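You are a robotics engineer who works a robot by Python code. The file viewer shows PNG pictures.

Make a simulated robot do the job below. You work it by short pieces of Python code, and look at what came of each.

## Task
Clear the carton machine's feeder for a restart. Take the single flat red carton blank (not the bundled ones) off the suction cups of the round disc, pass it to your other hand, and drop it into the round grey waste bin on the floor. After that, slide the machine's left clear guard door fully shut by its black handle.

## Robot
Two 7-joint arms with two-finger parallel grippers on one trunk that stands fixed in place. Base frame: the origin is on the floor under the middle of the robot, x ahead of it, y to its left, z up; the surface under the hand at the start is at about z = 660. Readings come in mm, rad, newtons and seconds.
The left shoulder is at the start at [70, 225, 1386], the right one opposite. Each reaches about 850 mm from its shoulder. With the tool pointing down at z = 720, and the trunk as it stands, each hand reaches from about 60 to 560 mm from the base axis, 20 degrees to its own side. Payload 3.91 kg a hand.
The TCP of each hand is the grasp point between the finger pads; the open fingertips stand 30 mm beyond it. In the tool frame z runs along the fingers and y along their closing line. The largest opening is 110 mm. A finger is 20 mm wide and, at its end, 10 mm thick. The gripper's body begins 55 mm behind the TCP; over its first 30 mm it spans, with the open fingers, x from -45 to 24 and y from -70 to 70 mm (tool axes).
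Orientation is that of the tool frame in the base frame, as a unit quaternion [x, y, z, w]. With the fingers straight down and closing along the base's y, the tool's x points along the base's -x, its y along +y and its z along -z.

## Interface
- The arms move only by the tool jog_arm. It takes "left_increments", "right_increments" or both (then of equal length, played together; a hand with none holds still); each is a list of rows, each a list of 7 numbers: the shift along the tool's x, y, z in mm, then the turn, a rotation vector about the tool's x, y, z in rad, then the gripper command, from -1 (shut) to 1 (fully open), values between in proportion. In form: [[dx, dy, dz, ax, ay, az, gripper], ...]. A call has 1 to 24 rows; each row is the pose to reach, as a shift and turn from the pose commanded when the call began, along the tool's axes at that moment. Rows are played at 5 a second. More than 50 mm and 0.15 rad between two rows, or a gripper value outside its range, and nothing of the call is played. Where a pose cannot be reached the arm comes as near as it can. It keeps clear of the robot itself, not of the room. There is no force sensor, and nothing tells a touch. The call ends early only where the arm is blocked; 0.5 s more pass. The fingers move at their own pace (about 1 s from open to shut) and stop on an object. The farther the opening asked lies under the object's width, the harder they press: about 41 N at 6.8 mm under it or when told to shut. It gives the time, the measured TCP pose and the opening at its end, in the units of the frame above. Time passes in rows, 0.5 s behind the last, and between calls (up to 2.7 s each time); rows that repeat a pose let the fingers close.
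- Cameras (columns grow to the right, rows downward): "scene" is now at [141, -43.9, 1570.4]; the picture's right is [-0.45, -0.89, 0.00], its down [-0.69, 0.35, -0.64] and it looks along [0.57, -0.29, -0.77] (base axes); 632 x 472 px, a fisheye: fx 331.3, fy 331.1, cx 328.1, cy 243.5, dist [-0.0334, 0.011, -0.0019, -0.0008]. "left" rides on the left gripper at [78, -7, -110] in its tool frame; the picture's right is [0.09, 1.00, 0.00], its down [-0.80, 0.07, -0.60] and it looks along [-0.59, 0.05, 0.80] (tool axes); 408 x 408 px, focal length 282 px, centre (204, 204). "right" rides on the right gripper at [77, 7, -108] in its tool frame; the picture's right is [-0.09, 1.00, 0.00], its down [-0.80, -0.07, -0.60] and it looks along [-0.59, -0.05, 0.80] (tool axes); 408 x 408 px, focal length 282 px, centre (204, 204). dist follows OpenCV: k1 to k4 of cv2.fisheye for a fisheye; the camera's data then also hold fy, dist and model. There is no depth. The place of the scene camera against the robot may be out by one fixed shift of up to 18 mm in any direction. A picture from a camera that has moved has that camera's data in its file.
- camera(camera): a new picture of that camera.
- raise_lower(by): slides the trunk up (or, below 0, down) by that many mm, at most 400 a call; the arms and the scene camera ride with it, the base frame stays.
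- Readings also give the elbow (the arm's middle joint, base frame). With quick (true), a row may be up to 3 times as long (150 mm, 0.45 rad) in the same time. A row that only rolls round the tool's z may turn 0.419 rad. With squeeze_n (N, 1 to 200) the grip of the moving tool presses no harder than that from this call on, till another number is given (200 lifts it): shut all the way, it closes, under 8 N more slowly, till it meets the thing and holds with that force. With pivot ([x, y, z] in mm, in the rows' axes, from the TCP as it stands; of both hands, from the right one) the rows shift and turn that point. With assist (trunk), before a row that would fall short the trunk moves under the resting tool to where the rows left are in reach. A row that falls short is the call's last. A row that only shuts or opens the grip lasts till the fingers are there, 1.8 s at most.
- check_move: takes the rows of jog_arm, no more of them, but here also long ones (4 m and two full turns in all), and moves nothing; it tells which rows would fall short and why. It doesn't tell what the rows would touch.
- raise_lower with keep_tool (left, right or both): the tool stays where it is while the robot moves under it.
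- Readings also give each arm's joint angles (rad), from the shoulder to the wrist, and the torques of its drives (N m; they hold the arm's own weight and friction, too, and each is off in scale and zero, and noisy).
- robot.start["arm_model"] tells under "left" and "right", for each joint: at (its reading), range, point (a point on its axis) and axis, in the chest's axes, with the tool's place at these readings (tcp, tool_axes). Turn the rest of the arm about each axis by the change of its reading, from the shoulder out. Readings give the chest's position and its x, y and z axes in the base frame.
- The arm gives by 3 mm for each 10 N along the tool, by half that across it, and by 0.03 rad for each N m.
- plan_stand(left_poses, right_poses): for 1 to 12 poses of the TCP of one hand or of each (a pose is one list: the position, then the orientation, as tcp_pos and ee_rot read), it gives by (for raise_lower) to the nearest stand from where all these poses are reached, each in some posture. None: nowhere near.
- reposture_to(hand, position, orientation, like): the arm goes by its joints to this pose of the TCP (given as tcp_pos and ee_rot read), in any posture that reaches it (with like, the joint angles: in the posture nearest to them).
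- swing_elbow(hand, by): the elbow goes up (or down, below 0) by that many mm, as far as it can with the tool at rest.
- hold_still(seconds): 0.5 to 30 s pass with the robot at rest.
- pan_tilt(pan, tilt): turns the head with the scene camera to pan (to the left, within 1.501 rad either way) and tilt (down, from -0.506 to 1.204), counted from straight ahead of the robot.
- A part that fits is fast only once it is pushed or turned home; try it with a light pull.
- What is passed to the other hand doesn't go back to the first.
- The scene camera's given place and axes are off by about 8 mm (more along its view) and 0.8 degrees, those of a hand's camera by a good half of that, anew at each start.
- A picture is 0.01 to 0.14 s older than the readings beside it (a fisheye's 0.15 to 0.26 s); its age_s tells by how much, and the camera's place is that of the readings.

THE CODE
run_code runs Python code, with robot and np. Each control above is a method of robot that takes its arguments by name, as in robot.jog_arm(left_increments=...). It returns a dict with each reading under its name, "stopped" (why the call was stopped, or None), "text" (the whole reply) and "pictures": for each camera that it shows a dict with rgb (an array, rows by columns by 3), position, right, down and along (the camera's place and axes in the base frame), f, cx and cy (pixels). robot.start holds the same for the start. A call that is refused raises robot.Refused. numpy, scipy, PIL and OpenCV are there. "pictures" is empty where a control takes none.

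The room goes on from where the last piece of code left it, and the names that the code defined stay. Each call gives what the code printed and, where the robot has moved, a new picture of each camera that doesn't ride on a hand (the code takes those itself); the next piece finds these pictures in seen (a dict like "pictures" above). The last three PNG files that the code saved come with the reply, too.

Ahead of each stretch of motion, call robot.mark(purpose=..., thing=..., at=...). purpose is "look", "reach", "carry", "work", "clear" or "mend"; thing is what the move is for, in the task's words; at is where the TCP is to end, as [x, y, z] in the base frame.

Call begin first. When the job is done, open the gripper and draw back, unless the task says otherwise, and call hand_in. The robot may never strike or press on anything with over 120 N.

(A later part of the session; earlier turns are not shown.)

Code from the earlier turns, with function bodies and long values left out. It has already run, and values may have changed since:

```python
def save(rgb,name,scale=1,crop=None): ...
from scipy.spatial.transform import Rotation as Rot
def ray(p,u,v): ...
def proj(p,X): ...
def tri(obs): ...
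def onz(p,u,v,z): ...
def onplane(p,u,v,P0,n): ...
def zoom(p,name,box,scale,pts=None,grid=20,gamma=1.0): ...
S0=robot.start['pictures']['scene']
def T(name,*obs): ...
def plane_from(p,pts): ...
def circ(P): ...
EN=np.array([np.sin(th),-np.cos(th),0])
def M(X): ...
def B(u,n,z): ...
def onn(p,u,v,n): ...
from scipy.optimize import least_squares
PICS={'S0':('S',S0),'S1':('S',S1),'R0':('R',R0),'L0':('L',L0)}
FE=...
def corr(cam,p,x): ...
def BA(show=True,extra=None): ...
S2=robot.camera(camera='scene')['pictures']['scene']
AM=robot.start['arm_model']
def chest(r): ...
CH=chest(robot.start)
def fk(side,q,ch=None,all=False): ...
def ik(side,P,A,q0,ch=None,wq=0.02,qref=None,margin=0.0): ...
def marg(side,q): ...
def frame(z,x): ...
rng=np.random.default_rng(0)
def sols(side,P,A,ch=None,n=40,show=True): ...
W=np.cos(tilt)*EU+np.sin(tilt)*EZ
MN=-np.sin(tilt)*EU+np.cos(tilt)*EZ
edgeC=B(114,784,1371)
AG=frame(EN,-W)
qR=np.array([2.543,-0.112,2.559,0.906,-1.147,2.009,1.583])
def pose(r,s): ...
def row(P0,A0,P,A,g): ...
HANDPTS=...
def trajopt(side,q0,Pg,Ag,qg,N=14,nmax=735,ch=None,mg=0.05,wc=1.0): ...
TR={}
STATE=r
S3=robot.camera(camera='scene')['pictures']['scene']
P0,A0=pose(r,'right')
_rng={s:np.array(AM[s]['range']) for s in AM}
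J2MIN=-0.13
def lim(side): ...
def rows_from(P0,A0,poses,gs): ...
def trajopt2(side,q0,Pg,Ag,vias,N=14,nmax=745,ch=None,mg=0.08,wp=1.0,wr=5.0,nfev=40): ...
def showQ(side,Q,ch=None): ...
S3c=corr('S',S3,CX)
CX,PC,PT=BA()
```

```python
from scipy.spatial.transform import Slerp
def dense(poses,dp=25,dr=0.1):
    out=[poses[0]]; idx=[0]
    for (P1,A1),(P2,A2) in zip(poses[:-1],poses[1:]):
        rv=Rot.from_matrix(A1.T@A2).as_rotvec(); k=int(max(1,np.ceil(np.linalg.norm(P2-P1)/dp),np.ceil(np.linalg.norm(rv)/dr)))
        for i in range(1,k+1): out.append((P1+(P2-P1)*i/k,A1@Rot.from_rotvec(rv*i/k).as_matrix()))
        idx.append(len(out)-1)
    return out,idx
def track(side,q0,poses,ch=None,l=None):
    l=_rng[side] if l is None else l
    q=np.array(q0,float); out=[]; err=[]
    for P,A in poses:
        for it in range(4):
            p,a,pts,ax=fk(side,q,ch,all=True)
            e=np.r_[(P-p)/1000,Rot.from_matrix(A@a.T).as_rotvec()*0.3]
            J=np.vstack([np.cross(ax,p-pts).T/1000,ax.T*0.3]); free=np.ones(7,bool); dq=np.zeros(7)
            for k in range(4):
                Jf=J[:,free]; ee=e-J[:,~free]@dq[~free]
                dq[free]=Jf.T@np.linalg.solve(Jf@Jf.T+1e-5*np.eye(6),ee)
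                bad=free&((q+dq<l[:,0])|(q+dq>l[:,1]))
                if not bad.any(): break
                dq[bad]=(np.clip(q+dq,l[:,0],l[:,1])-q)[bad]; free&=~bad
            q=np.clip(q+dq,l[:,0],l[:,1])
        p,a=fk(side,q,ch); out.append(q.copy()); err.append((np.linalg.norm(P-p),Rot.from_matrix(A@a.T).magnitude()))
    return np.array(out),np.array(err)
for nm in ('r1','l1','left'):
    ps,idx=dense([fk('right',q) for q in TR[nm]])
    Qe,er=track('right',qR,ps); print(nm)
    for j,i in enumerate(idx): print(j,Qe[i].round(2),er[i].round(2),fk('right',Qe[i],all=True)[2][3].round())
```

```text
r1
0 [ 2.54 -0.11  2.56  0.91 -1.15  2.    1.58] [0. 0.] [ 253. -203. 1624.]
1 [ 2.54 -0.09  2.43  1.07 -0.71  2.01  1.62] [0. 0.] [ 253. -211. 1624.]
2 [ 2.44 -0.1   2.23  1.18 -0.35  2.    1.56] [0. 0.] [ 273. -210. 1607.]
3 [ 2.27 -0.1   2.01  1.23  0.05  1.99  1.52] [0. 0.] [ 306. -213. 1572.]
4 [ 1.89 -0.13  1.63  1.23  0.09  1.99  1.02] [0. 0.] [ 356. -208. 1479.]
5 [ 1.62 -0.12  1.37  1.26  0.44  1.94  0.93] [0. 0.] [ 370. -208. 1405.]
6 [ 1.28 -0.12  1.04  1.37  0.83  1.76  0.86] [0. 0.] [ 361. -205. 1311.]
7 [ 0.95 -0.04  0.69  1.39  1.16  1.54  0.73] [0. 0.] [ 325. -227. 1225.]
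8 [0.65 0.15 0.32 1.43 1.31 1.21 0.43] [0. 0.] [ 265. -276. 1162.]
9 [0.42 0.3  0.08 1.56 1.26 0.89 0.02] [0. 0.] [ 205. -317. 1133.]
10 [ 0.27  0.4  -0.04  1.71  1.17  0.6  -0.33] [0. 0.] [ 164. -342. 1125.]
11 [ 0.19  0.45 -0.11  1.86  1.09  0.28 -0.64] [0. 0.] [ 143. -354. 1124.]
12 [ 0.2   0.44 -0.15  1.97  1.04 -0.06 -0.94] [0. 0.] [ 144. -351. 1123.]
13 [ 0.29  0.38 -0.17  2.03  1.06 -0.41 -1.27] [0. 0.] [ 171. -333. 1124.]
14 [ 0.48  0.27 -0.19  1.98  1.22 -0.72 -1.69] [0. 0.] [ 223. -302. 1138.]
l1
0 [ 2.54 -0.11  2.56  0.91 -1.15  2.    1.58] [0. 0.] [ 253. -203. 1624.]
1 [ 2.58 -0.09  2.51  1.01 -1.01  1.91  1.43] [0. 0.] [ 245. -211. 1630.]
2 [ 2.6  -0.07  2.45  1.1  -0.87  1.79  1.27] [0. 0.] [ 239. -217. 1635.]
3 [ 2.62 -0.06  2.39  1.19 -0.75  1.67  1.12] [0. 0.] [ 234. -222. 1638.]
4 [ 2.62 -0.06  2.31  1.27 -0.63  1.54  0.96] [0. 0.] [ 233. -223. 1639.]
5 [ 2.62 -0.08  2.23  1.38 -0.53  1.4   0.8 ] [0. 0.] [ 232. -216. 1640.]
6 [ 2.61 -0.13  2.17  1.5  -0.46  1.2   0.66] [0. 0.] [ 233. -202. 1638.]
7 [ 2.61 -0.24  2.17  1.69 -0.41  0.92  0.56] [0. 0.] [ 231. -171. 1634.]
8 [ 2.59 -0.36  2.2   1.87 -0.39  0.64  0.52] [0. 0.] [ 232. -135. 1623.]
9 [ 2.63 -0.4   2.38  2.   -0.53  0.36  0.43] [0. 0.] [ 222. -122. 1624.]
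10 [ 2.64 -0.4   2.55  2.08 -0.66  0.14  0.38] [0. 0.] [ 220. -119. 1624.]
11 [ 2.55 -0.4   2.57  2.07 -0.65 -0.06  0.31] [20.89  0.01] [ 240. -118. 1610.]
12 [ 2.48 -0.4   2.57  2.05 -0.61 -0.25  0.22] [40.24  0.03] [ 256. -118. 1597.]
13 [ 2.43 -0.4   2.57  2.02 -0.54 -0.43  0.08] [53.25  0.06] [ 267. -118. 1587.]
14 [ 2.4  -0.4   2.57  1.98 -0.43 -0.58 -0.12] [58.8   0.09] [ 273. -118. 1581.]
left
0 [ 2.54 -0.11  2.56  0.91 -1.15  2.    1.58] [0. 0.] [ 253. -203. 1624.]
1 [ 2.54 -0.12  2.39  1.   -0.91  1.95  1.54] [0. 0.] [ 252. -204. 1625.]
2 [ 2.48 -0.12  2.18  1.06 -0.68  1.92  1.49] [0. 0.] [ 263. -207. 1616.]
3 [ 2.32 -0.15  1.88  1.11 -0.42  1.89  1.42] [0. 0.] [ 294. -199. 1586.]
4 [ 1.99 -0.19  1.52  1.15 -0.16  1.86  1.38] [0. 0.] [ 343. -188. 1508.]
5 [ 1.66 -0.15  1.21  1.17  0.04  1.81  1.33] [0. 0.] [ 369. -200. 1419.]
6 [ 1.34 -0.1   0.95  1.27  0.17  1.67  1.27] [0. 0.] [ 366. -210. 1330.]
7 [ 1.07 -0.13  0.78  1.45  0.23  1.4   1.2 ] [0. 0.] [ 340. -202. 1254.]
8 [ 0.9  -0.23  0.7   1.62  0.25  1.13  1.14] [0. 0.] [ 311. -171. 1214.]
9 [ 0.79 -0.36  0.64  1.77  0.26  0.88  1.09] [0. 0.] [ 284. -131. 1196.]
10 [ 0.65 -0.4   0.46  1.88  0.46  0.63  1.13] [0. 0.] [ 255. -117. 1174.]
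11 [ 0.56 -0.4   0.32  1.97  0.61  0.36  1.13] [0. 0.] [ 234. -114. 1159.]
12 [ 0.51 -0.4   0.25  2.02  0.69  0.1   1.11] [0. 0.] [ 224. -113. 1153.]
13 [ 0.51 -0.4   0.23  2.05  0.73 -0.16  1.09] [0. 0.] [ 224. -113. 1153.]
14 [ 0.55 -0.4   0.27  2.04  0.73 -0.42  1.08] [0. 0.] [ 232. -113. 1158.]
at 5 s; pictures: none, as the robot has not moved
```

```python
def skew(a): return np.array([[0,-a[2],a[1]],[a[2],0,-a[0]],[-a[1],a[0],0]])
_K={s:[(skew(np.array(a)/np.linalg.norm(a)),np.array(a)/np.linalg.norm(a),np.array(p)) for a,p in zip(AM[s]['axis'],AM[s]['point'])] for s in AM}
def fkb(side,Q,ch=None):
    m=AM[side]; n=len(Q); Rm=np.tile(np.eye(3),(n,1,1)); t=np.zeros((n,3)); pts=[]; axs=[]
    for i,(K,a,p) in enumerate(_K[side]):
        pts.append(Rm@p+t); axs.append(Rm@a); d=(Q[:,i]-m['at'][i])[:,None,None]
        Ri=np.eye(3)+np.sin(d)*K+(1-np.cos(d))*(K@K)
        t=np.einsum('nij,nj->ni',Rm,p-Ri@p)+t; Rm=Rm@Ri
    c,C=ch or CH
    return (Rm@np.array(m['tcp'])+t)@C.T+c, C@Rm@np.array(m['tool_axes']).T, np.stack(pts,1)@C.T+c, np.stack(axs,1)@C.T
def nullv(P,pts,ax):
    J=np.concatenate([np.cross(ax,P[:,None]-pts)/300,ax],2).transpose(0,2,1)
    return np.stack([(-1)**k*np.linalg.det(np.delete(J,k,2)) for k in range(7)],1)
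OBS=[(B(-195,720,1295),150),(B(-37,810,1454),90)]
def trajopt3(side,q0,Pg,Ag,Qi,nmax=745,ch=None,mg=0.1,wp=1.0,wr=5.0,nfev=100,wn=15,obs=OBS,j2end=None):
    lo,hi=lim(side).T; N=len(Qi)
    def f(z):
        Q=np.vstack([q0,z.reshape(N,7)]); P,A,pts,ax=fkb(side,Q,ch); dQ=np.diff(Q,axis=0)
        Pm,Am,pm,am=fkb(side,(Q[1:]+Q[:-1])/2,ch); nv=nullv(Pm,pm,am); nv/=np.linalg.norm(nv,axis=1)[:,None]
        H=P[:,None]+np.einsum('nij,kj->nki',A,HANDPTS)
        dP=np.diff(P,axis=0); dR=Rot.from_matrix(A[1:]@A[:-1].transpose(0,2,1)).as_rotvec()
        out=[dQ.ravel(),wp*dP.ravel()/60,dR.ravel()*wr,wn*(nv*dQ).sum(1),np.diff(dP,axis=0).ravel()/30,np.diff(dR,axis=0).ravel()*5,
             np.maximum(0,H[1:]@EN-nmax).ravel()/10,(P[-1]-Pg)/2,Rot.from_matrix(A[-1].T@Ag).as_rotvec()*50,
             np.maximum(0,mg-np.minimum(Q-lo,hi-Q))[3:].ravel()*4]
        for c,rr in obs: out.append(np.maximum(0,rr-np.linalg.norm(H-c,axis=2)).ravel()/10)
        if j2end is not None: out.append([5*max(0,j2end-Q[-1,1])])
        return np.concatenate(out)
    s=least_squares(f,np.clip(Qi,lo+1e-3,hi-1e-3).ravel(),bounds=(np.tile(lo,N),np.tile(hi,N)),max_nfev=nfev)
    return np.vstack([q0,s.x.reshape(N,7)]),s.cost
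edgeC=B(113,783,1375)
for nm,A,init in (('r3',AG,'r1'),('l3',frame(EN,W),'left')):
    Q,c=trajopt3('right',qR,edgeC-80*EN,A,TR[init][1:],j2end=0.1); TR[nm]=Q
    print(nm,c); showQ('right',Q)
    rows=rows_from(P0,A0,[fk('right',q) for q in Q[1:]]+[(edgeC+10*EN,A)],[0]*30)
    print(robot.check_move(right_increments=rows)['text'])
```

```text
r3 30.78898231976969
[ 2.54 -0.11  2.56  0.91 -1.15  2.    1.58] [ 112.  622. 1534.] [-0.  0. -1.] [-0.71 -0.7  -0.  ] [ 253. -203. 1624.]
[ 2.53 -0.11  2.4   1.05 -0.84  2.01  1.49] [  44.  624. 1513.] [-0.18 -0.16 -0.97] [-0.81 -0.54  0.23] [ 254. -204. 1624.]
[ 2.45 -0.13  2.2   1.14 -0.53  2.01  1.4 ] [ -19.  625. 1496.] [-0.36 -0.31 -0.88] [-0.82 -0.34  0.46] [ 271. -204. 1609.]
[ 2.29 -0.13  1.97  1.18 -0.22  2.01  1.3 ] [ -73.  625. 1486.] [-0.54 -0.45 -0.71] [-0.76 -0.1   0.64] [ 301. -205. 1578.]
[ 2.08 -0.13  1.74  1.21  0.08  2.    1.2 ] [-110.  622. 1484.] [-0.68 -0.57 -0.45] [-0.64  0.18  0.75] [ 334. -206. 1530.]
[ 1.84 -0.13  1.49  1.25  0.4   1.96  1.11] [-131.  617. 1487.] [-0.76 -0.64 -0.13] [-0.5   0.45  0.74] [ 360. -206. 1467.]
[ 1.55 -0.12  1.21  1.32  0.74  1.86  1.04] [-134.  610. 1491.] [-0.76 -0.62  0.21] [-0.38  0.69  0.62] [ 371. -207. 1386.]
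[ 1.18 -0.04  0.83  1.38  1.15  1.63  0.96] [-122.  606. 1492.] [-0.69 -0.5   0.52] [-0.32  0.86  0.41] [ 353. -227. 1283.]
[0.73 0.19 0.37 1.48 1.33 1.22 0.59] [ -98.  611. 1485.] [-0.58 -0.31  0.75] [-0.31  0.94  0.15] [ 281. -290. 1181.]
[0.42 0.37 0.14 1.65 1.26 0.91 0.15] [ -67.  623. 1472.] [-0.44 -0.06  0.9 ] [-0.35  0.93 -0.11] [ 203. -337. 1140.]
[ 0.21  0.48  0.03  1.81  1.16  0.62 -0.22] [ -33.  637. 1455.] [-0.29  0.24  0.93] [-0.43  0.83 -0.35] [ 147. -365. 1131.]
[ 0.1   0.54 -0.04  1.96  1.08  0.29 -0.55] [   4.  653. 1437.] [-0.16  0.53  0.83] [-0.55  0.66 -0.52] [ 118. -378. 1131.]
[ 0.11  0.53 -0.1   2.07  1.03 -0.06 -0.86] [  41.  669. 1417.] [-0.06  0.78  0.63] [-0.67  0.43 -0.6 ] [ 120. -375. 1130.]
[ 0.25  0.44 -0.15  2.09  1.04 -0.43 -1.21] [  77.  686. 1396.] [-0.    0.94  0.34] [-0.79  0.2  -0.58] [ 156. -351. 1127.]
[ 0.49  0.29 -0.2   1.98  1.24 -0.73 -1.7 ] [ 113.  703. 1375.] [0. 1. 0.] [-0.89  0.   -0.46] [ 225. -307. 1141.]
len 552.175993654562 rot 5.072028268810658
every row is in reach
l3 21.279519188644056
[ 2.54 -0.11  2.56  0.91 -1.15  2.    1.58] [ 112.  622. 1534.] [-0.  0. -1.] [-0.71 -0.7  -0.  ] [ 253. -203. 1624.]
[ 2.47 -0.13  2.37  0.78 -0.83  2.01  1.63] [  91.  645. 1567.] [-0.2   0.07 -0.98] [-0.79 -0.6   0.12] [ 268. -200. 1611.]
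[ 2.4  -0.13  2.18  0.65 -0.58  2.01  1.63] [  73.  661. 1601.] [-0.4   0.15 -0.9 ] [-0.82 -0.51  0.28] [ 282. -203. 1598.]
[ 2.33 -0.11  1.99  0.53 -0.35  2.01  1.6 ] [  60.  670. 1637.] [-0.59  0.21 -0.78] [-0.77 -0.43  0.47] [ 294. -209. 1586.]
[ 2.27 -0.09  1.81  0.41 -0.16  1.99  1.55] [  53.  673. 1672.] [-0.76  0.24 -0.61] [-0.65 -0.36  0.66] [ 303. -217. 1577.]
[ 2.23 -0.06  1.64  0.3   0.    1.97  1.49] [  51.  674. 1705.] [-0.87  0.26 -0.41] [-0.48 -0.3   0.83] [ 309. -228. 1570.]
[2.2  0.06 1.46 0.05 0.09 2.01 1.36] [  53.  676. 1732.] [-0.95  0.26 -0.2 ] [-0.26 -0.23  0.94] [ 310. -264. 1563.]
[ 2.2  -0.13  1.37  0.38  0.95  1.73  1.97] [  51.  676. 1735.] [-0.95  0.32  0.04] [-0.01 -0.15  0.99] [ 310. -206. 1566.]
[ 1.71 -0.13  0.19  0.83  1.47  0.6   2.09] [  47.  674. 1711.] [-0.85  0.47  0.25] [ 0.23 -0.1   0.97] [ 363. -190. 1448.]
[ 1.37 -0.07 -0.    1.3   1.32  0.31  1.77] [  52.  675. 1671.] [-0.73  0.6   0.34] [ 0.39 -0.05  0.92] [ 368. -204. 1346.]
[ 1.14 -0.04 -0.06  1.57  1.26  0.11  1.59] [  61.  678. 1619.] [-0.59  0.72  0.36] [ 0.51 -0.    0.86] [ 351. -213. 1278.]
[ 0.94 -0.02 -0.08  1.76  1.22 -0.07  1.47] [  72.  684. 1562.] [-0.44  0.83  0.33] [0.63 0.03 0.78] [ 324. -218. 1224.]
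[ 0.76 -0.01 -0.07  1.89  1.18 -0.24  1.38] [  85.  690. 1501.] [-0.29  0.92  0.26] [0.73 0.04 0.68] [ 292. -222. 1182.]
[ 0.61  0.   -0.05  1.97  1.13 -0.42  1.33] [  99.  696. 1438.] [-0.14  0.98  0.14] [0.82 0.03 0.57] [ 258. -225. 1151.]
[ 0.48  0.02 -0.02  2.01  1.06 -0.59  1.3 ] [ 113.  703. 1375.] [-0.  1.  0.] [0.89 0.   0.46] [ 228. -230. 1130.]
len 595.0620105320179 rot 3.5790032725250716
right hand would fall short: row 8 (row 8: the arm would meet the robot's body; short by 20.0 mm and 0.262 rad; another posture of the arm reaches the last pose; with assist the robot looks for a place from which the rows are in reach)
at 5 s; pictures: scene
```

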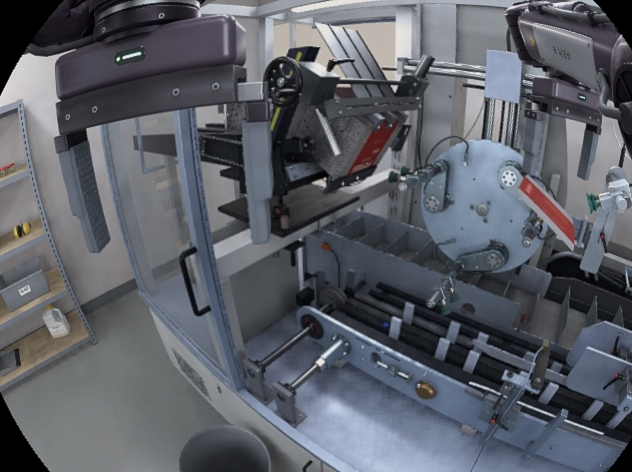

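```python
def lim(side):
    l=_rng[side].copy(); l[1,0]=J2MIN; l[3,0]=J4MIN; return l
J4MIN=0.6; J2MIN=-0.15
AGL=frame(EN,W)
init=TR['r3'][1:].copy(); init[7:]=TR['l1'][8:]; init[6,6]=1.3
for nm,ini,wp,wr in (('l4',init,1.0,5),('l5',TR['left'][1:],0.7,7)):
    Q,c=trajopt3('right',qR,edgeC-80*EN,AGL,ini,j2end=0.0,wp=wp,wr=wr,nfev=200,mg=0.12,wn=20); TR[nm]=Q
    print(nm,c); showQ('right',Q)
    rows=rows_from(P0,A0,[fk('right',q) for q in Q[1:]]+[(edgeC+10*EN,AGL)],[0]*30)
    print(robot.check_move(right_increments=rows)['text'])
    ps,idx=dense([fk('right',q) for q in Q]); Qe,er=track('right',qR,ps); print(Qe[idx][:,1].round(2),Qe[-1].round(2),er.max(0))
```

```text
l4 23.353331832815087
[ 2.54 -0.11  2.56  0.91 -1.15  2.    1.58] [ 112.  622. 1534.] [-0.  0. -1.] [-0.71 -0.7  -0.  ] [ 253. -203. 1624.]
[ 2.47 -0.15  2.34  0.86 -0.78  2.01  1.62] [  73.  641. 1553.] [-0.25  0.01 -0.97] [-0.78 -0.59  0.2 ] [ 267. -196. 1611.]
[ 2.38 -0.15  2.12  0.8  -0.48  2.01  1.58] [  39.  657. 1574.] [-0.48  0.   -0.88] [-0.78 -0.46  0.43] [ 284. -197. 1596.]
[ 2.29 -0.15  1.91  0.74 -0.21  2.01  1.52] [  15.  665. 1596.] [-0.69 -0.02 -0.72] [-0.68 -0.31  0.66] [ 301. -199. 1577.]
[ 2.18 -0.15  1.69  0.7   0.04  2.01  1.45] [   2.  666. 1617.] [-0.86 -0.07 -0.5 ] [-0.49 -0.16  0.86] [ 318. -200. 1555.]
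[ 2.06 -0.14  1.47  0.66  0.27  2.01  1.39] [   4.  664. 1635.] [-0.96 -0.14 -0.24] [-0.24  0.01  0.97] [ 335. -203. 1528.]
[ 1.94 -0.12  1.26  0.63  0.49  2.    1.35] [  15.  663. 1647.] [-0.98 -0.21  0.04] [0.   0.19 0.98] [ 348. -207. 1501.]
[ 1.8  -0.15  1.02  0.7   0.78  1.86  1.4 ] [  29.  665. 1649.] [-0.93 -0.18  0.31] [0.24 0.35 0.91] [ 360. -197. 1463.]
[ 1.54 -0.15  0.59  0.87  1.18  1.45  1.56] [  40.  668. 1634.] [-0.85 -0.03  0.52] [0.45 0.44 0.77] [ 369. -192. 1394.]
[ 1.2  -0.05  0.16  1.17  1.22  0.93  1.41] [  51.  671. 1605.] [-0.78  0.17  0.61] [0.61 0.45 0.65] [ 357. -212. 1296.]
[ 0.95 -0.03  0.03  1.47  1.13  0.61  1.27] [  61.  674. 1566.] [-0.68  0.41  0.61] [0.74 0.39 0.55] [ 326. -218. 1228.]
[ 0.76 -0.04 -0.01  1.7   1.07  0.34  1.21] [  71.  677. 1521.] [-0.54  0.64  0.54] [0.83 0.29 0.48] [ 292. -213. 1182.]
[ 0.62 -0.07 -0.01  1.87  1.02  0.07  1.2 ] [  83.  684. 1473.] [-0.37  0.83  0.41] [0.88 0.18 0.44] [ 260. -204. 1153.]
[ 0.53 -0.11  0.02  1.97  0.97 -0.21  1.2 ] [  97.  693. 1424.] [-0.19  0.95  0.23] [0.9  0.08 0.43] [ 238. -193. 1138.]
[ 0.5  -0.15  0.09  2.02  0.93 -0.52  1.21] [ 113.  703. 1375.] [-0.  1.  0.] [ 0.89 -0.    0.46] [ 230. -182. 1134.]
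len 488.9421461692493 rot 4.0776645109208225
every row is in reach
[-0.11 -0.15 -0.15 -0.15 -0.15 -0.15 -0.14 -0.17 -0.19 -0.19 -0.22 -0.28 -0.34 -0.4  -0.4 ] [ 0.55 -0.4   0.27  2.04  0.74 -0.42  1.07] [0.802 0.012]
l5 35.05633333276067
[ 2.54 -0.11  2.56  0.91 -1.15  2.    1.58] [ 112.  622. 1534.] [-0.  0. -1.] [-0.71 -0.7  -0.  ] [ 253. -203. 1624.]
[ 2.48 -0.15  2.34  0.9  -0.77  2.01  1.61] [  66.  639. 1546.] [-0.26 -0.02 -0.97] [-0.78 -0.59  0.22] [ 266. -196. 1613.]
[ 2.39 -0.15  2.12  0.85 -0.45  2.01  1.58] [  27.  654. 1564.] [-0.49 -0.05 -0.87] [-0.77 -0.45  0.46] [ 283. -197. 1597.]
[ 2.3  -0.15  1.91  0.8  -0.17  2.01  1.52] [  -1.  662. 1587.] [-0.69 -0.08 -0.72] [-0.68 -0.28  0.68] [ 299. -200. 1579.]
[ 2.21 -0.13  1.71  0.73  0.09  2.01  1.44] [ -15.  666. 1616.] [-0.85 -0.11 -0.52] [-0.51 -0.09  0.85] [ 314. -206. 1562.]
[ 2.13 -0.11  1.52  0.64  0.33  2.01  1.36] [ -14.  665. 1646.] [-0.95 -0.13 -0.29] [-0.31  0.1   0.95] [ 325. -212. 1546.]
[ 2.06 -0.11  1.35  0.6   0.57  1.96  1.31] [  -4.  665. 1672.] [-0.99 -0.12 -0.05] [-0.08  0.29  0.95] [ 334. -212. 1531.]
[ 1.98 -0.14  1.14  0.62  0.86  1.8   1.35] [  11.  670. 1688.] [-0.98 -0.04  0.18] [0.15 0.43 0.89] [ 343. -202. 1512.]
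[ 1.74 -0.14  0.59  0.74  1.35  1.26  1.58] [  21.  673. 1681.] [-0.92  0.13  0.36] [0.38 0.49 0.79] [ 362. -194. 1454.]
[ 1.38 -0.08  0.16  1.14  1.28  0.73  1.32] [  32.  676. 1654.] [-0.84  0.32  0.44] [0.54 0.47 0.7 ] [ 368. -205. 1349.]
[ 1.12 -0.07  0.05  1.47  1.19  0.44  1.18] [  42.  677. 1610.] [-0.73  0.52  0.45] [0.67 0.41 0.61] [ 350. -206. 1275.]
[ 0.91 -0.08  0.01  1.71  1.14  0.2   1.12] [  54.  680. 1557.] [-0.58  0.71  0.4 ] [0.77 0.32 0.54] [ 320. -201. 1219.]
[ 0.74 -0.11  0.01  1.88  1.08 -0.03  1.11] [  70.  686. 1498.] [-0.4   0.86  0.31] [0.84 0.21 0.49] [ 286. -194. 1178.]
[ 0.59 -0.13  0.04  1.98  1.02 -0.26  1.15] [  90.  694. 1436.] [-0.2   0.96  0.18] [0.88 0.1  0.46] [ 254. -187. 1151.]
[ 0.5  -0.15  0.09  2.02  0.93 -0.51  1.21] [ 113.  703. 1375.] [-0.    1.    0.01] [0.89 0.   0.46] [ 230. -182. 1134.]
len 579.9960947961274 rot 3.8190748153002363
every row is in reach
[-0.11 -0.14 -0.15 -0.14 -0.14 -0.13 -0.14 -0.19 -0.25 -0.28 -0.33 -0.4  -0.4  -0.4  -0.4 ] [ 0.55 -0.4   0.27  2.04  0.74 -0.42  1.07] [1.08  0.009]
at 5 s; pictures: scene
```

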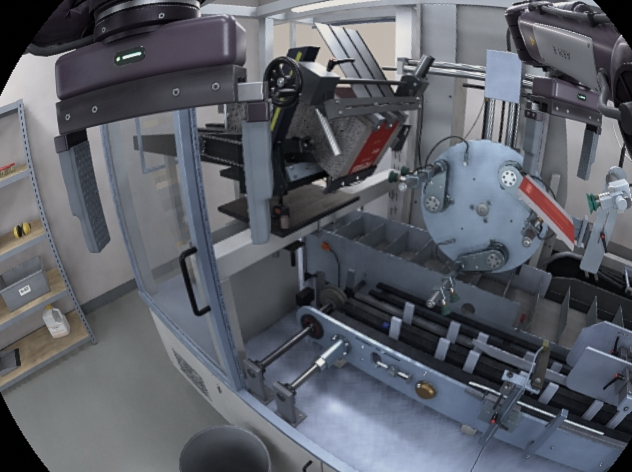

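```python
J4MIN=0.04; J2MIN=-0.2
def hand(yaw,pitch,roll=0):
    # pitch: up from level; tool x down at roll 0
    y,p=np.radians([yaw,pitch]); z=np.array([np.cos(p)*np.cos(y),np.cos(p)*np.sin(y),np.sin(p)])
    yv=np.array([-np.sin(y),np.cos(y),0]); A=np.array([np.cross(yv,z),yv,z]).T
    return A@Rot.from_rotvec([0,0,np.radians(roll)]).as_matrix()
def pl(P,A): return [float(x) for x in (*P,*Rot.from_matrix(A).as_quat())]
print(hand(0,-90))
door=[(B(u,383,1170),hand(y,0)) for u,y in ((776,-20),(570,-35),(370,-50),(170,-65),(-45,-78))]
drop=(np.array([645,304,660.]),hand(8,-65))
for nm,ps in (('door',door),('drop',[drop]),('both',door+[drop])):
    print(nm,robot.plan_stand(left_poses=[pl(*p) for p in ps])['text'])
for p in door: print(robot.plan_stand(left_poses=[pl(*p)])['text'])
for dz in (0,-200):
    ch=(CH[0]+[0,0,dz],CH[1]); print('trunk',dz)
    for P,A in door[::2]+[drop]:
        print(P.round()); sols('left',P,A,ch,n=12)
```

```text
[[-1.  0.  0.]
 [ 0.  1.  0.]
 [-0.  0. -1.]]
door by: -100.0
drop by: -400.0
both by: -200.0
by: -200.0
by: 0.0
by: 0.0
by: 0.0
by: 0.0
trunk 0
[ 822.  269. 1170.]
  q [ 1.22  0.59 -1.74  0.75  0.47  0.14  1.63] elbow [ 315.  375. 1294.] M [ 487.  -47. 1294.] marg 0.71
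  q [ 1.    0.58 -1.12  0.81  0.15  0.25  1.15] elbow [ 296.  373. 1253.] M [ 472.  -60. 1253.] marg 0.77
  q [ 0.83  0.41 -0.43  0.79 -0.29  0.22  0.55] elbow [ 288.  337. 1211.] M [ 442.  -39. 1211.] marg 0.61
[ 532.  -15. 1170.]
  q [ 1.67  0.52 -2.57  1.85  0.99 -0.34  1.42] elbow [ 337.  363. 1397.] M [ 495.  -23. 1397.] marg 0.0
  q [ 1.25  0.79 -1.97  1.9   0.61 -0.15  1.16] elbow [ 281.  425. 1309.] M [ 498. -107. 1309.] marg 0.59
  q [ 0.13  0.42 -0.48  1.91 -0.37 -0.09  0.5 ] elbow [ 125.  337. 1113.] M [ 326. -153. 1113.] marg 0.6
  q [-0.01 -0.05 -0.08  1.88 -0.82 -0.25  0.19] elbow [  89.  209. 1086.] M [ 209.  -87. 1086.] marg 0.15
[ 236. -305. 1170.]
  q [ 0.76  0.07 -1.81  1.86  0.42 -0.34  0.64] elbow [ 274.  227. 1165.] M [ 355.   29. 1165.] marg 0.27
  q [-0.38 -0.2  -0.9   1.86 -0.51 -0.37 -0.27] elbow [ -25.  150. 1111.] M [  87. -124. 1111.] marg 0.0
  q [ 0.16  0.06 -1.32  1.88 -0.05 -0.28  0.19] elbow [ 124.  225. 1090.] M [ 246.  -74. 1090.] marg 0.26
  q [-0.02  0.   -1.17  1.87 -0.2  -0.29  0.04] elbow [  73.  208. 1086.] M [ 197.  -97. 1086.] marg 0.2
[645. 304. 660.]
trunk -200
[ 822.  269. 1170.]
  q [-1.13  2.57  0.52  1.06  0.47 -0.11  2.27] elbow [ 310.  380. 1280.] M [ 487.  -54. 1280.] marg 0.0
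  q [ 1.56  0.79 -1.61  1.1   0.05  0.04  1.59] elbow [ 295.  425. 1183.] M [ 508.  -97. 1183.] marg 0.95
[ 532.  -15. 1170.]
  q [-1.08  2.29  0.94  2.15  0.33 -0.35  1.72] elbow [ 262.  439. 1275.] M [ 494. -130. 1275.] marg 0.07
  q [ 1.43  0.95 -1.48  2.15 -0.   -0.32  1.49] elbow [ 259.  458. 1162.] M [ 505. -146. 1162.] marg 0.36
  q [ 0.77  0.72 -0.7   2.14 -0.41 -0.36  1.21] elbow [ 245.  413. 1030.] M [ 464. -123. 1030.] marg 0.37
  q [ 0.61  0.53 -0.48  2.13 -0.59 -0.41  1.09] elbow [236. 369. 981.] M [427. -98. 981.] marg 0.38
[ 236. -305. 1170.]
  q [ 1.39 -0.03 -1.56  2.1   0.03 -0.76  1.37] elbow [ 365.  197. 1132.] M [ 399.  115. 1132.] marg 0.17
  q [ 0.83 -0.09 -1.33  2.1  -0.14 -0.77  0.88] elbow [294. 177. 990.] M [334.  79. 990.] marg 0.11
  q [ 0.46 -0.2  -1.2   2.1  -0.24 -0.81  0.54] elbow [207. 147. 929.] M [250.  40. 929.] marg 0.0
[645. 304. 660.]
  q [ 0.9   0.54 -1.27  0.8  -0.64 -0.4   1.63] elbow [ 283.  363. 1024.] M [ 456.  -62. 1024.] marg 0.74
  q [ 0.7   0.48 -0.78  0.81 -0.6  -0.61  1.24] elbow [256. 351. 986.] M [429. -71. 986.] marg 0.68
  q [ 0.55  0.37 -0.4   0.85 -0.47 -0.78  0.85] elbow [235. 325. 955.] M [395. -68. 955.] marg 0.57
at 5 s; pictures: scene
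```

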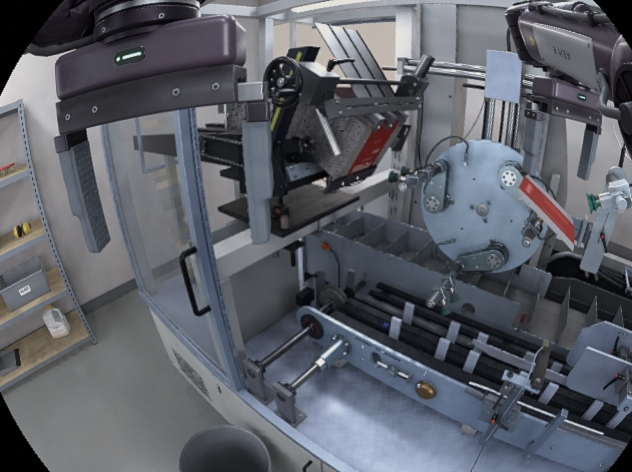

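```python
G=edgeC+8*EN
def rotm(v,deg): return Rot.from_rotvec(np.array(v)*np.radians(deg)).as_matrix()
Hp=np.array([410,-110,1240.])
for nm,A,roll in (('l4',AGL,180),('r3',AG,0)):
    AH=hand(35,20,roll)
    seq=[fk('right',q) for q in TR[nm][1:]]+[(G,A),(G+30*MN,A),(G+32*MN-120*EN,rotm(MN,8)@A),(G+35*MN-230*EN+20*W,rotm(MN,25)@A),(Hp,AH)]
    print(nm,robot.check_move(right_increments=rows_from(P0,A0,seq,[0]*30))['text'])
    ps,idx=dense([fk('right',qR)]+seq); Qe,er=track('right',qR,ps,l=lim('right'))
    for i in idx[-6:]: print(Qe[i].round(2),er[i].round(2),fk('right',Qe[i],all=True)[2][3].round())
AH=hand(35,20,180)
AL=frame(-AH[:,0],-AH[:,2]); PL=Hp+AH[:,0]*75+AH[:,2]*120
PL0,AL0=pose(STATE,'left'); qL=np.array(STATE['left_joint angles'])
seq=[(PL-100*AL[:,2],AL),(PL,AL)]
print(PL,robot.check_move(left_increments=rows_from(PL0,AL0,seq,[0]*30))['text'])
ps,idx=dense([fk('left',qL)]+seq); Qe,er=track('left',qL,ps)
for i in idx: print(Qe[i].round(2),er[i].round(2),fk('left',Qe[i],all=True)[2][3].round())
```

```text
l4 right hand would fall short: row 19 (row 19: joint 4, 5 at its end (1 is at the shoulder); short by 275.0 mm and 2.862 rad; another posture of the arm reaches the last pose; with assist the robot looks for a place from which the rows are in reach)
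[ 0.5  -0.2   0.12  2.03  0.9  -0.5   1.18] [0. 0.] [ 230. -168. 1138.]
[ 0.66 -0.07  0.28  1.74  0.71 -0.51  1.37] [0. 0.] [ 269. -208. 1161.]
[ 0.71 -0.05  0.28  1.77  0.73 -0.58  1.32] [0. 0.] [ 280. -216. 1170.]
[ 0.43 -0.18  0.12  2.21  0.79 -0.65  1.19] [0. 0.] [ 211. -173. 1125.]
[ 0.39  0.94 -0.64  2.51  1.47 -0.9   1.72] [0.32 0.  ] [ 158. -460. 1219.]
[-0.39 -0.2   0.58  2.09 -1.47  0.49  3.  ] [79.31  0.31] [ -26. -177. 1106.]
r3 right hand would fall short: row 19 (row 19: joint 4, 5 at its end (1 is at the shoulder); short by 282.0 mm and 4.276 rad; another posture of the arm reaches the last pose; with assist the robot looks for a place from which the rows are in reach)
[ 0.5   0.35 -0.24  1.98  1.28 -0.77 -1.67] [0. 0.] [ 224. -323. 1147.]
[ 0.58  0.4  -0.12  1.71  0.93 -0.77 -1.35] [0. 0.] [ 239. -341. 1165.]
[ 0.61  0.43 -0.09  1.74  0.92 -0.83 -1.39] [0. 0.] [ 244. -348. 1173.]
[ 0.4   0.44 -0.2   2.18  1.18 -0.87 -1.62] [0. 0.] [ 196. -348. 1142.]
[ 0.39  0.94 -0.64  2.51  1.47 -0.9  -1.42] [0.31 0.  ] [ 158. -460. 1219.]
[ 1.34  1.   -2.52  2.31  1.45  0.01  0.74] [0. 0.] [ 233. -472. 1331.]
[ 481.358  -60.035 1351.519] left hand would fall short: row 1, 2 (row 1: joint 5, 6 at its end (1 is at the shoulder); short by 194.0 mm and 0.681 rad; another posture of the arm reaches the last pose; with assist the robot looks for a place from which the rows are in reach)
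[ 2.84  0.31 -2.4   1.49  1.45  2.01 -1.02] [0. 0.] [ 170.  304. 1658.]
[ 2.54 -0.39 -2.57  0.81  1.47  1.95 -0.38] [22.41  0.08] [ 240.  101. 1601.]
[ 2.3  -0.4  -2.57  0.71  1.47  2.01 -0.36] [54.15  0.2 ] [ 285.   98. 1554.]
at 5 s; pictures: scene
```

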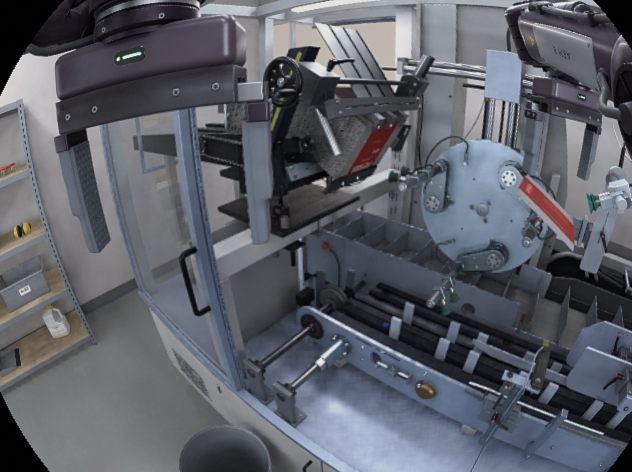

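```python
def handover_opt(sR,edge,sL,qR0,qL0,qLdrop):
    # sR=+1 cam left (tool x=+w), -1 cam right ; edge 'side' or 'far'; sL sign of left tool y against right tool y
    loR,hiR=lim('right').T; loL,hiL=lim('left').T
    AR0=fk('right',qR0); ALd=fk('left',qLdrop); ALs=fk('left',qL)
    def rel(PR,AR,a):
        if edge=='side': p=PR+AR[:,0]*sR*75+AR[:,2]*125; z=-sR*AR[:,0]
        else: p=PR+AR[:,2]*195; z=-AR[:,2]
        y=sL*AR[:,1]; z=Rot.from_rotvec(y*a).apply(z); return p,np.array([np.cross(y,z),y,z]).T
    def f(v):
        a,b=v[:7],v[7:14]; PR,AR=fk('right',a); P2,A2=fk('left',b); p,A=rel(PR,AR,v[14])
        return np.r_[(P2-p)/3,Rot.from_matrix(A2.T@A).as_rotvec()*50,v[14]*3,(a-qR0)*0.7,(b-qLdrop)*0.4,(b-qL)*0.4,(PR-AR0[0])/200,(P2-ALs[0])/300,(P2-ALd[0])/500,
          Rot.from_matrix(AR.T@AR0[1]).as_rotvec(),Rot.from_matrix(A2.T@ALd[1]).as_rotvec()*0.7,Rot.from_matrix(A2.T@ALs[1]).as_rotvec()*0.7,
          np.maximum(0,0.35-np.minimum(a-loR,hiR-a))*8,np.maximum(0,0.35-np.minimum(b-loL,hiL-b))*8,max(0,(PR+AR[:,2]*210)@EN-560)/20]
    best=None
    for k in range(4):
        v0=np.r_[np.clip(qR0+rng.normal(0,.4,7),loR+.01,hiR-.01),np.clip(np.r_[1.3,0.8,-1.5,1.8,0,0.3,rng.uniform(-2,2)],loL+.01,hiL-.01),0]
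        s=least_squares(f,v0,bounds=(np.r_[loR,loL,-0.8],np.r_[hiR,hiL,0.8]),max_nfev=60)
        if best is None or s.cost<best.cost: best=s
    return best
HO={}
for sR,j7 in ((1,1.35),(-1,-1.7)):
  for edge in ('side','far'):
    for sL in (1,-1):
      bb=None
      for d7 in (1.3,-1.8):
        s=handover_opt(sR,edge,sL,np.array([0.45,0.2,-0.1,2.1,1.0,-0.7,j7]),qL,np.array([0.75,0.5,-0.9,0.8,-0.6,-0.55,d7]))
        if bb is None or s.cost<bb[0].cost: bb=(s,d7)
      s,d7=bb; HO[sR,edge,sL]=s.x
      PR,AR=fk('right',s.x[:7]); P2,A2=fk('left',s.x[7:14])
      print(sR,edge,sL,d7,round(s.cost,2),'a',s.x[14].round(2),'\n   R',s.x[:7].round(2),PR.round(),AR[:,2].round(2),AR[:,1].round(2),'\n   L',s.x[7:14].round(2),P2.round(),A2[:,2].round(2),A2[:,0].round(2))
```

```text
1 side 1 -1.8 6.15 a -0.07 
   R [ 0.1   0.32 -0.73  2.16  0.99  0.4   1.6 ] [ 465. -162. 1384.] [ 0.59 -0.22  0.78] [-0.8  -0.04  0.6 ] 
   L [ 1.97  0.41 -1.67  1.29 -0.16  0.91 -0.7 ] [ 547. -117. 1496.] [-0.14 -0.96 -0.25] [ 0.58 -0.29  0.76]
1 side -1 1.3 5.94 a 0.11 
   R [ 0.79  0.15 -0.55  2.18  1.1  -1.66  1.55] [ 549. -106. 1425.] [ 0.92  0.22 -0.32] [ 0.39 -0.49  0.78] 
   L [ 1.86  0.13 -2.23  0.47  0.9   1.37 -1.71] [ 662.  -14. 1425.] [-0.08 -0.86 -0.5 ] [-0.92 -0.13  0.38]
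1 far 1 1.3 6.78 a 0.01 
   R [ 0.02  0.94 -0.59  2.13  0.71  0.75  1.21] [ 434. -158. 1349.] [0.34 0.51 0.79] [-0.86  0.51  0.05] 
   L [ 2.28  0.13 -2.19  0.93  0.74  1.66 -0.68] [ 501.  -59. 1503.] [-0.35 -0.51 -0.78] [-0.37 -0.69  0.62]
1 far -1 -1.8 8.37 a -0.0 
   R [ 0.1   0.92 -0.61  1.96  0.66  0.89  1.44] [ 456. -164. 1317.] [0.28 0.59 0.75] [-0.94  0.33  0.1 ] 
   L [ 2.3   0.14 -1.96  1.   -1.12  1.4   0.98] [ 512.  -48. 1464.] [-0.28 -0.6  -0.75] [ 0.19  0.73 -0.65]
-1 side 1 1.3 5.92 a 0.04 
   R [ 0.16  0.15 -0.86  2.17  0.98 -0.04 -1.34] [ 504.  -85. 1354.] [ 0.88 -0.13  0.45] [ 0.45  0.52 -0.73] 
   L [ 1.91  0.43 -1.42  1.17 -0.98  0.7   2.34] [ 604.  -37. 1448.] [ 0.1  -0.84 -0.53] [-0.89  0.16 -0.43]
-1 side -1 -1.8 6.13 a -0.07 
   R [ 0.1   0.32 -0.74  2.16  1.    0.4  -1.5 ] [ 464. -163. 1384.] [ 0.59 -0.23  0.78] [ 0.81  0.08 -0.59] 
   L [ 2.    0.42 -1.68  1.32 -0.19  0.88 -0.69] [ 543. -118. 1498.] [-0.12 -0.95 -0.28] [ 0.58 -0.29  0.76]
-1 far 1 -1.8 7.27 a -0.06 
   R [-0.14  0.87 -0.41  2.17  0.51  0.74 -1.14] [ 432. -156. 1339.] [0.39 0.52 0.76] [ 0.81  0.19 -0.55] 
   L [ 2.16  0.14 -2.15  0.86  1.07  1.66 -2.65] [ 508.  -54. 1487.] [-0.36 -0.58 -0.73] [-0.46  0.79 -0.4 ]
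-1 far -1 1.3 6.85 a 0.01 
   R [ 0.04  0.94 -0.61  2.12  0.73  0.75 -1.88] [ 434. -157. 1349.] [0.34 0.5  0.79] [ 0.88 -0.47 -0.08] 
   L [ 2.29  0.13 -2.2   0.93  0.73  1.66 -0.65] [ 501.  -59. 1504.] [-0.35 -0.51 -0.79] [-0.33 -0.72  0.61]
at 5 s; pictures: none, as the robot has not moved
```

```python
from scipy.interpolate import CubicSpline
from scipy.spatial.transform import RotationSpline
def smooth(poses,dp=45,dr=0.143,nrows=None):
    Ps=np.array([p for p,a in poses]); Rs=Rot.from_matrix(np.array([a for p,a in poses]))
    d=np.maximum(np.linalg.norm(np.diff(Ps,axis=0),axis=1)/dp,(Rs[:-1].inv()*Rs[1:]).magnitude()/dr); s=np.r_[0,np.cumsum(d)]
    cs=CubicSpline(s,Ps,bc_type='natural'); rs=RotationSpline(s,Rs)
    t=np.linspace(0,s[-1],600); Pf=cs(t); Rf=rs(t)
    dd=np.r_[0,np.cumsum(np.maximum(np.linalg.norm(np.diff(Pf,axis=0),axis=1)/dp,(Rf[:-1].inv()*Rf[1:]).magnitude()/dr))]
    n=nrows or int(np.ceil(dd[-1])); tt=np.interp(np.linspace(0,dd[-1],n+1)[1:],dd,t)
    return [(cs(x),rs(x).as_matrix()) for x in tt]
def steps(rows):
    R_=np.vstack([np.zeros(7),rows]); rr=Rot.from_rotvec(R_[:,3:6])
    return np.linalg.norm(np.diff(R_[:,:3],axis=0),axis=1).max().round(1),(rr[:-1].inv()*rr[1:]).magnitude().max().round(3),np.linalg.norm(np.diff(R_[:,3:6],axis=0),axis=1).max().round(3)
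pathR=smooth([(P0,A0)]+[fk('right',q) for q in TR['l4'][1:]],dr=0.148)
print(len(pathR))
gs=list(np.linspace(0.8,-0.2,6))+[-0.2]*30
rows=rows_from(P0,A0,pathR[:24],gs); print(steps(rows))
ck=robot.check_move(right_increments=rows)['text']; print(ck)
CMD={'right':(P0,A0),'left':(PL0,AL0)}
if ck.startswith('every'):
    robot.mark(purpose="reach",thing="single flat red carton blank",at=[float(x) for x in G])
    r=robot.jog_arm(right_increments=rows); STATE=r; print(r['text']); CMD['right']=pathR[23]
    print('cmd',pathR[23][0],Rot.from_matrix(pathR[23][1]).as_quat())
    R1=robot.camera(camera='right')['pictures']['right']
    zoom(R1,'a.png',(0,0,408,260),3,pts=[proj(corr('R',R1,CX),PT[n]) for n in ('bNR','rNR','rFR','bFR','rNL','rFL','rodup')])
```

```text
28
(np.float64(25.7), np.float64(0.146), np.float64(0.199))
every row is in reach
clock: 10.7
left_tcp_pos: [368.5, 78.1, 1531.2]
left_ee_rot: [0.001, 1.0, 0.0, -0.001]
left_finger_gap: 109.8
left_joint angles: [2.84, 0.314, -2.393, 1.491, 1.442, 2.009, -1.018]
left_joint torques: [5.96, 1.2, 3.34, -7.55, -0.04, 0.13, 0.13]
left_elbow: [171.1, 302.4, 1658.9]
right_tcp_pos: [536.4, -431.6, 1471.9]
right_ee_rot: [0.542, -0.041, 0.347, 0.764]
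right_finger_gap: 44.0
right_joint angles: [0.614, -0.199, 0.086, 1.909, 0.878, 0.113, 1.117]
right_joint torques: [15.98, 1.54, -0.36, 3.21, -1.53, 0.42, -0.4]
right_elbow: [255.2, -168.1, 1155.7]
right joints allow a turn about the tool's z of: [0.175, -4.363]
trunk travel left (down, up): [-881.0, 59.0]
chest position: [5.7, -0.5, 1385.3]
chest axes: [[1.0, 0.0, -0.0036], [0.0, 1.0, 0.0002], [0.0036, -0.0002, 1.0]]
head pan, tilt: [-0.099, 0.497]
cmd [ 538.215 -430.828 1471.248] [ 0.543 -0.038  0.349  0.763]
at 11 s; pictures: scene, a.png
```

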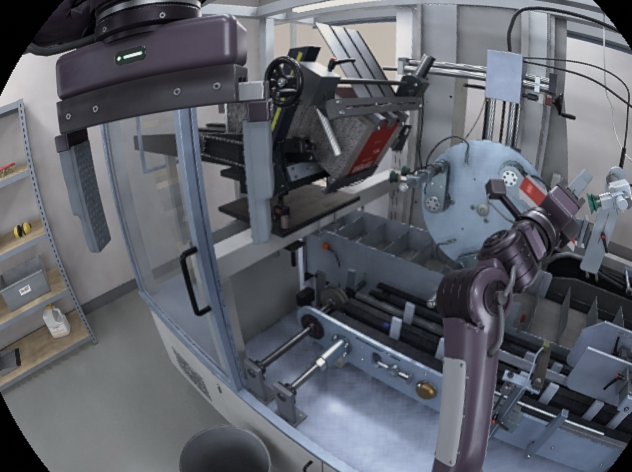

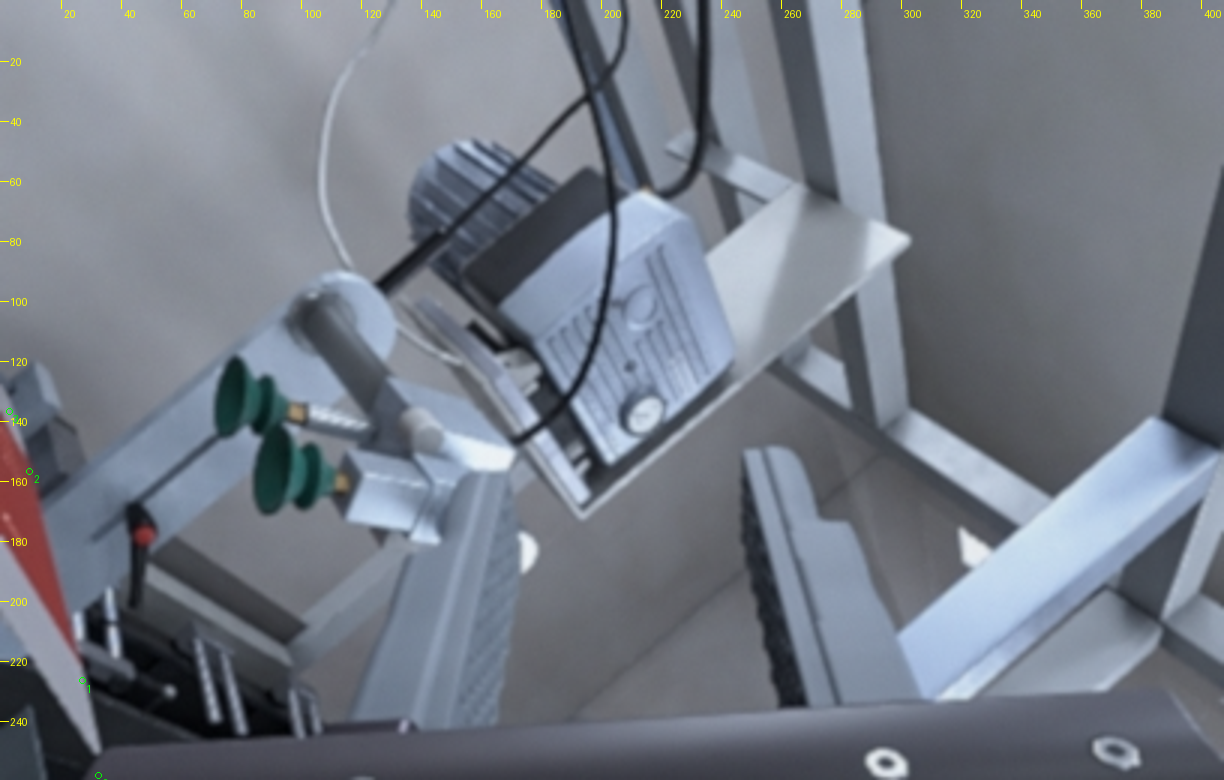

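```python
def go(left=None,right=None,gl=None,gr=None,check=True,**kw):
    global STATE
    a={}
    for s,ps,g in (('left',left,gl),('right',right,gr)):
        if ps is not None:
            g=[g]*len(ps) if np.isscalar(g) else list(g)
            a[s+'_increments']=rows_from(*CMD[s],ps,g); print(s,len(ps),steps(a[s+'_increments']))
    if check:
        ck=robot.check_move(**a)['text']; print(ck)
        if not ck.startswith('every'): return None
    r=robot.jog_arm(**a,**kw); STATE=r
    print('stopped',r['stopped'],'clock',r['clock'])
    for s,ps in (('left',left),('right',right)):
        if ps is not None:
            CMD[s]=ps[-1]; P,A=pose(r,s)
            print(s,'M',M(P).round(1),'err',M(P-ps[-1][0]).round(1),Rot.from_matrix(A@ps[-1][1].T).as_rotvec().round(3),'gap',r[s+'_finger_gap'],'\n q',r[s+'_joint angles'],'\n tau',r[s+'_joint torques'],'elbow',r[s+'_elbow'])
    return r
ps=smooth([CMD['right'],pathR[24],pathR[25],(edgeC-78*EN+14*MN,rotm(W,4)@AGL if False else pathR[26][1]),(edgeC-55*EN,AGL)],dp=30,dr=0.14)
for p,a in ps: print(M(p).round(),M(a[:,2]).round(2))
robot.mark(purpose="reach",thing="single flat red carton blank",at=[float(x) for x in G])
r=go(right=ps,gr=-0.2)
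R2=robot.camera(camera='right')['pictures']['right']
zoom(R2,'a.png',(0,0,408,260),3,pts=[proj(corr('R',R2,CX),PT[n]) for n in ('bNR','rNR','rFR','bFR','rNL','rFL','rodup')])
zoom(R2,'b.png',(130,0,290,250),4)
```

```text
[  89.  688. 1450.] [-0.29  0.9   0.33]
[  95.  692. 1431.] [-0.21  0.94  0.25]
[ 101.  697. 1406.] [-0.14  0.97  0.18]
[ 108.  708. 1384.] [-0.08  0.99  0.09]
[ 113.  728. 1375.] [0. 1. 0.]
right 5 (np.float64(26.0), np.float64(0.124), np.float64(0.124))
every row is in reach
stopped None clock 12.8
right M [ 110.7  727.7 1375.8] err [-2.3 -0.3  0.8] [ 0.001 -0.001 -0.   ] gap 44.0 
 q [0.541, -0.145, 0.157, 1.969, 0.866, -0.532, 1.237] 
 tau [14.92, 2.26, -0.24, 3.56, -1.51, 0.72, -0.31] elbow [237.7, -187.8, 1143.6]
at 13 s; pictures: scene, a.png, b.png
```

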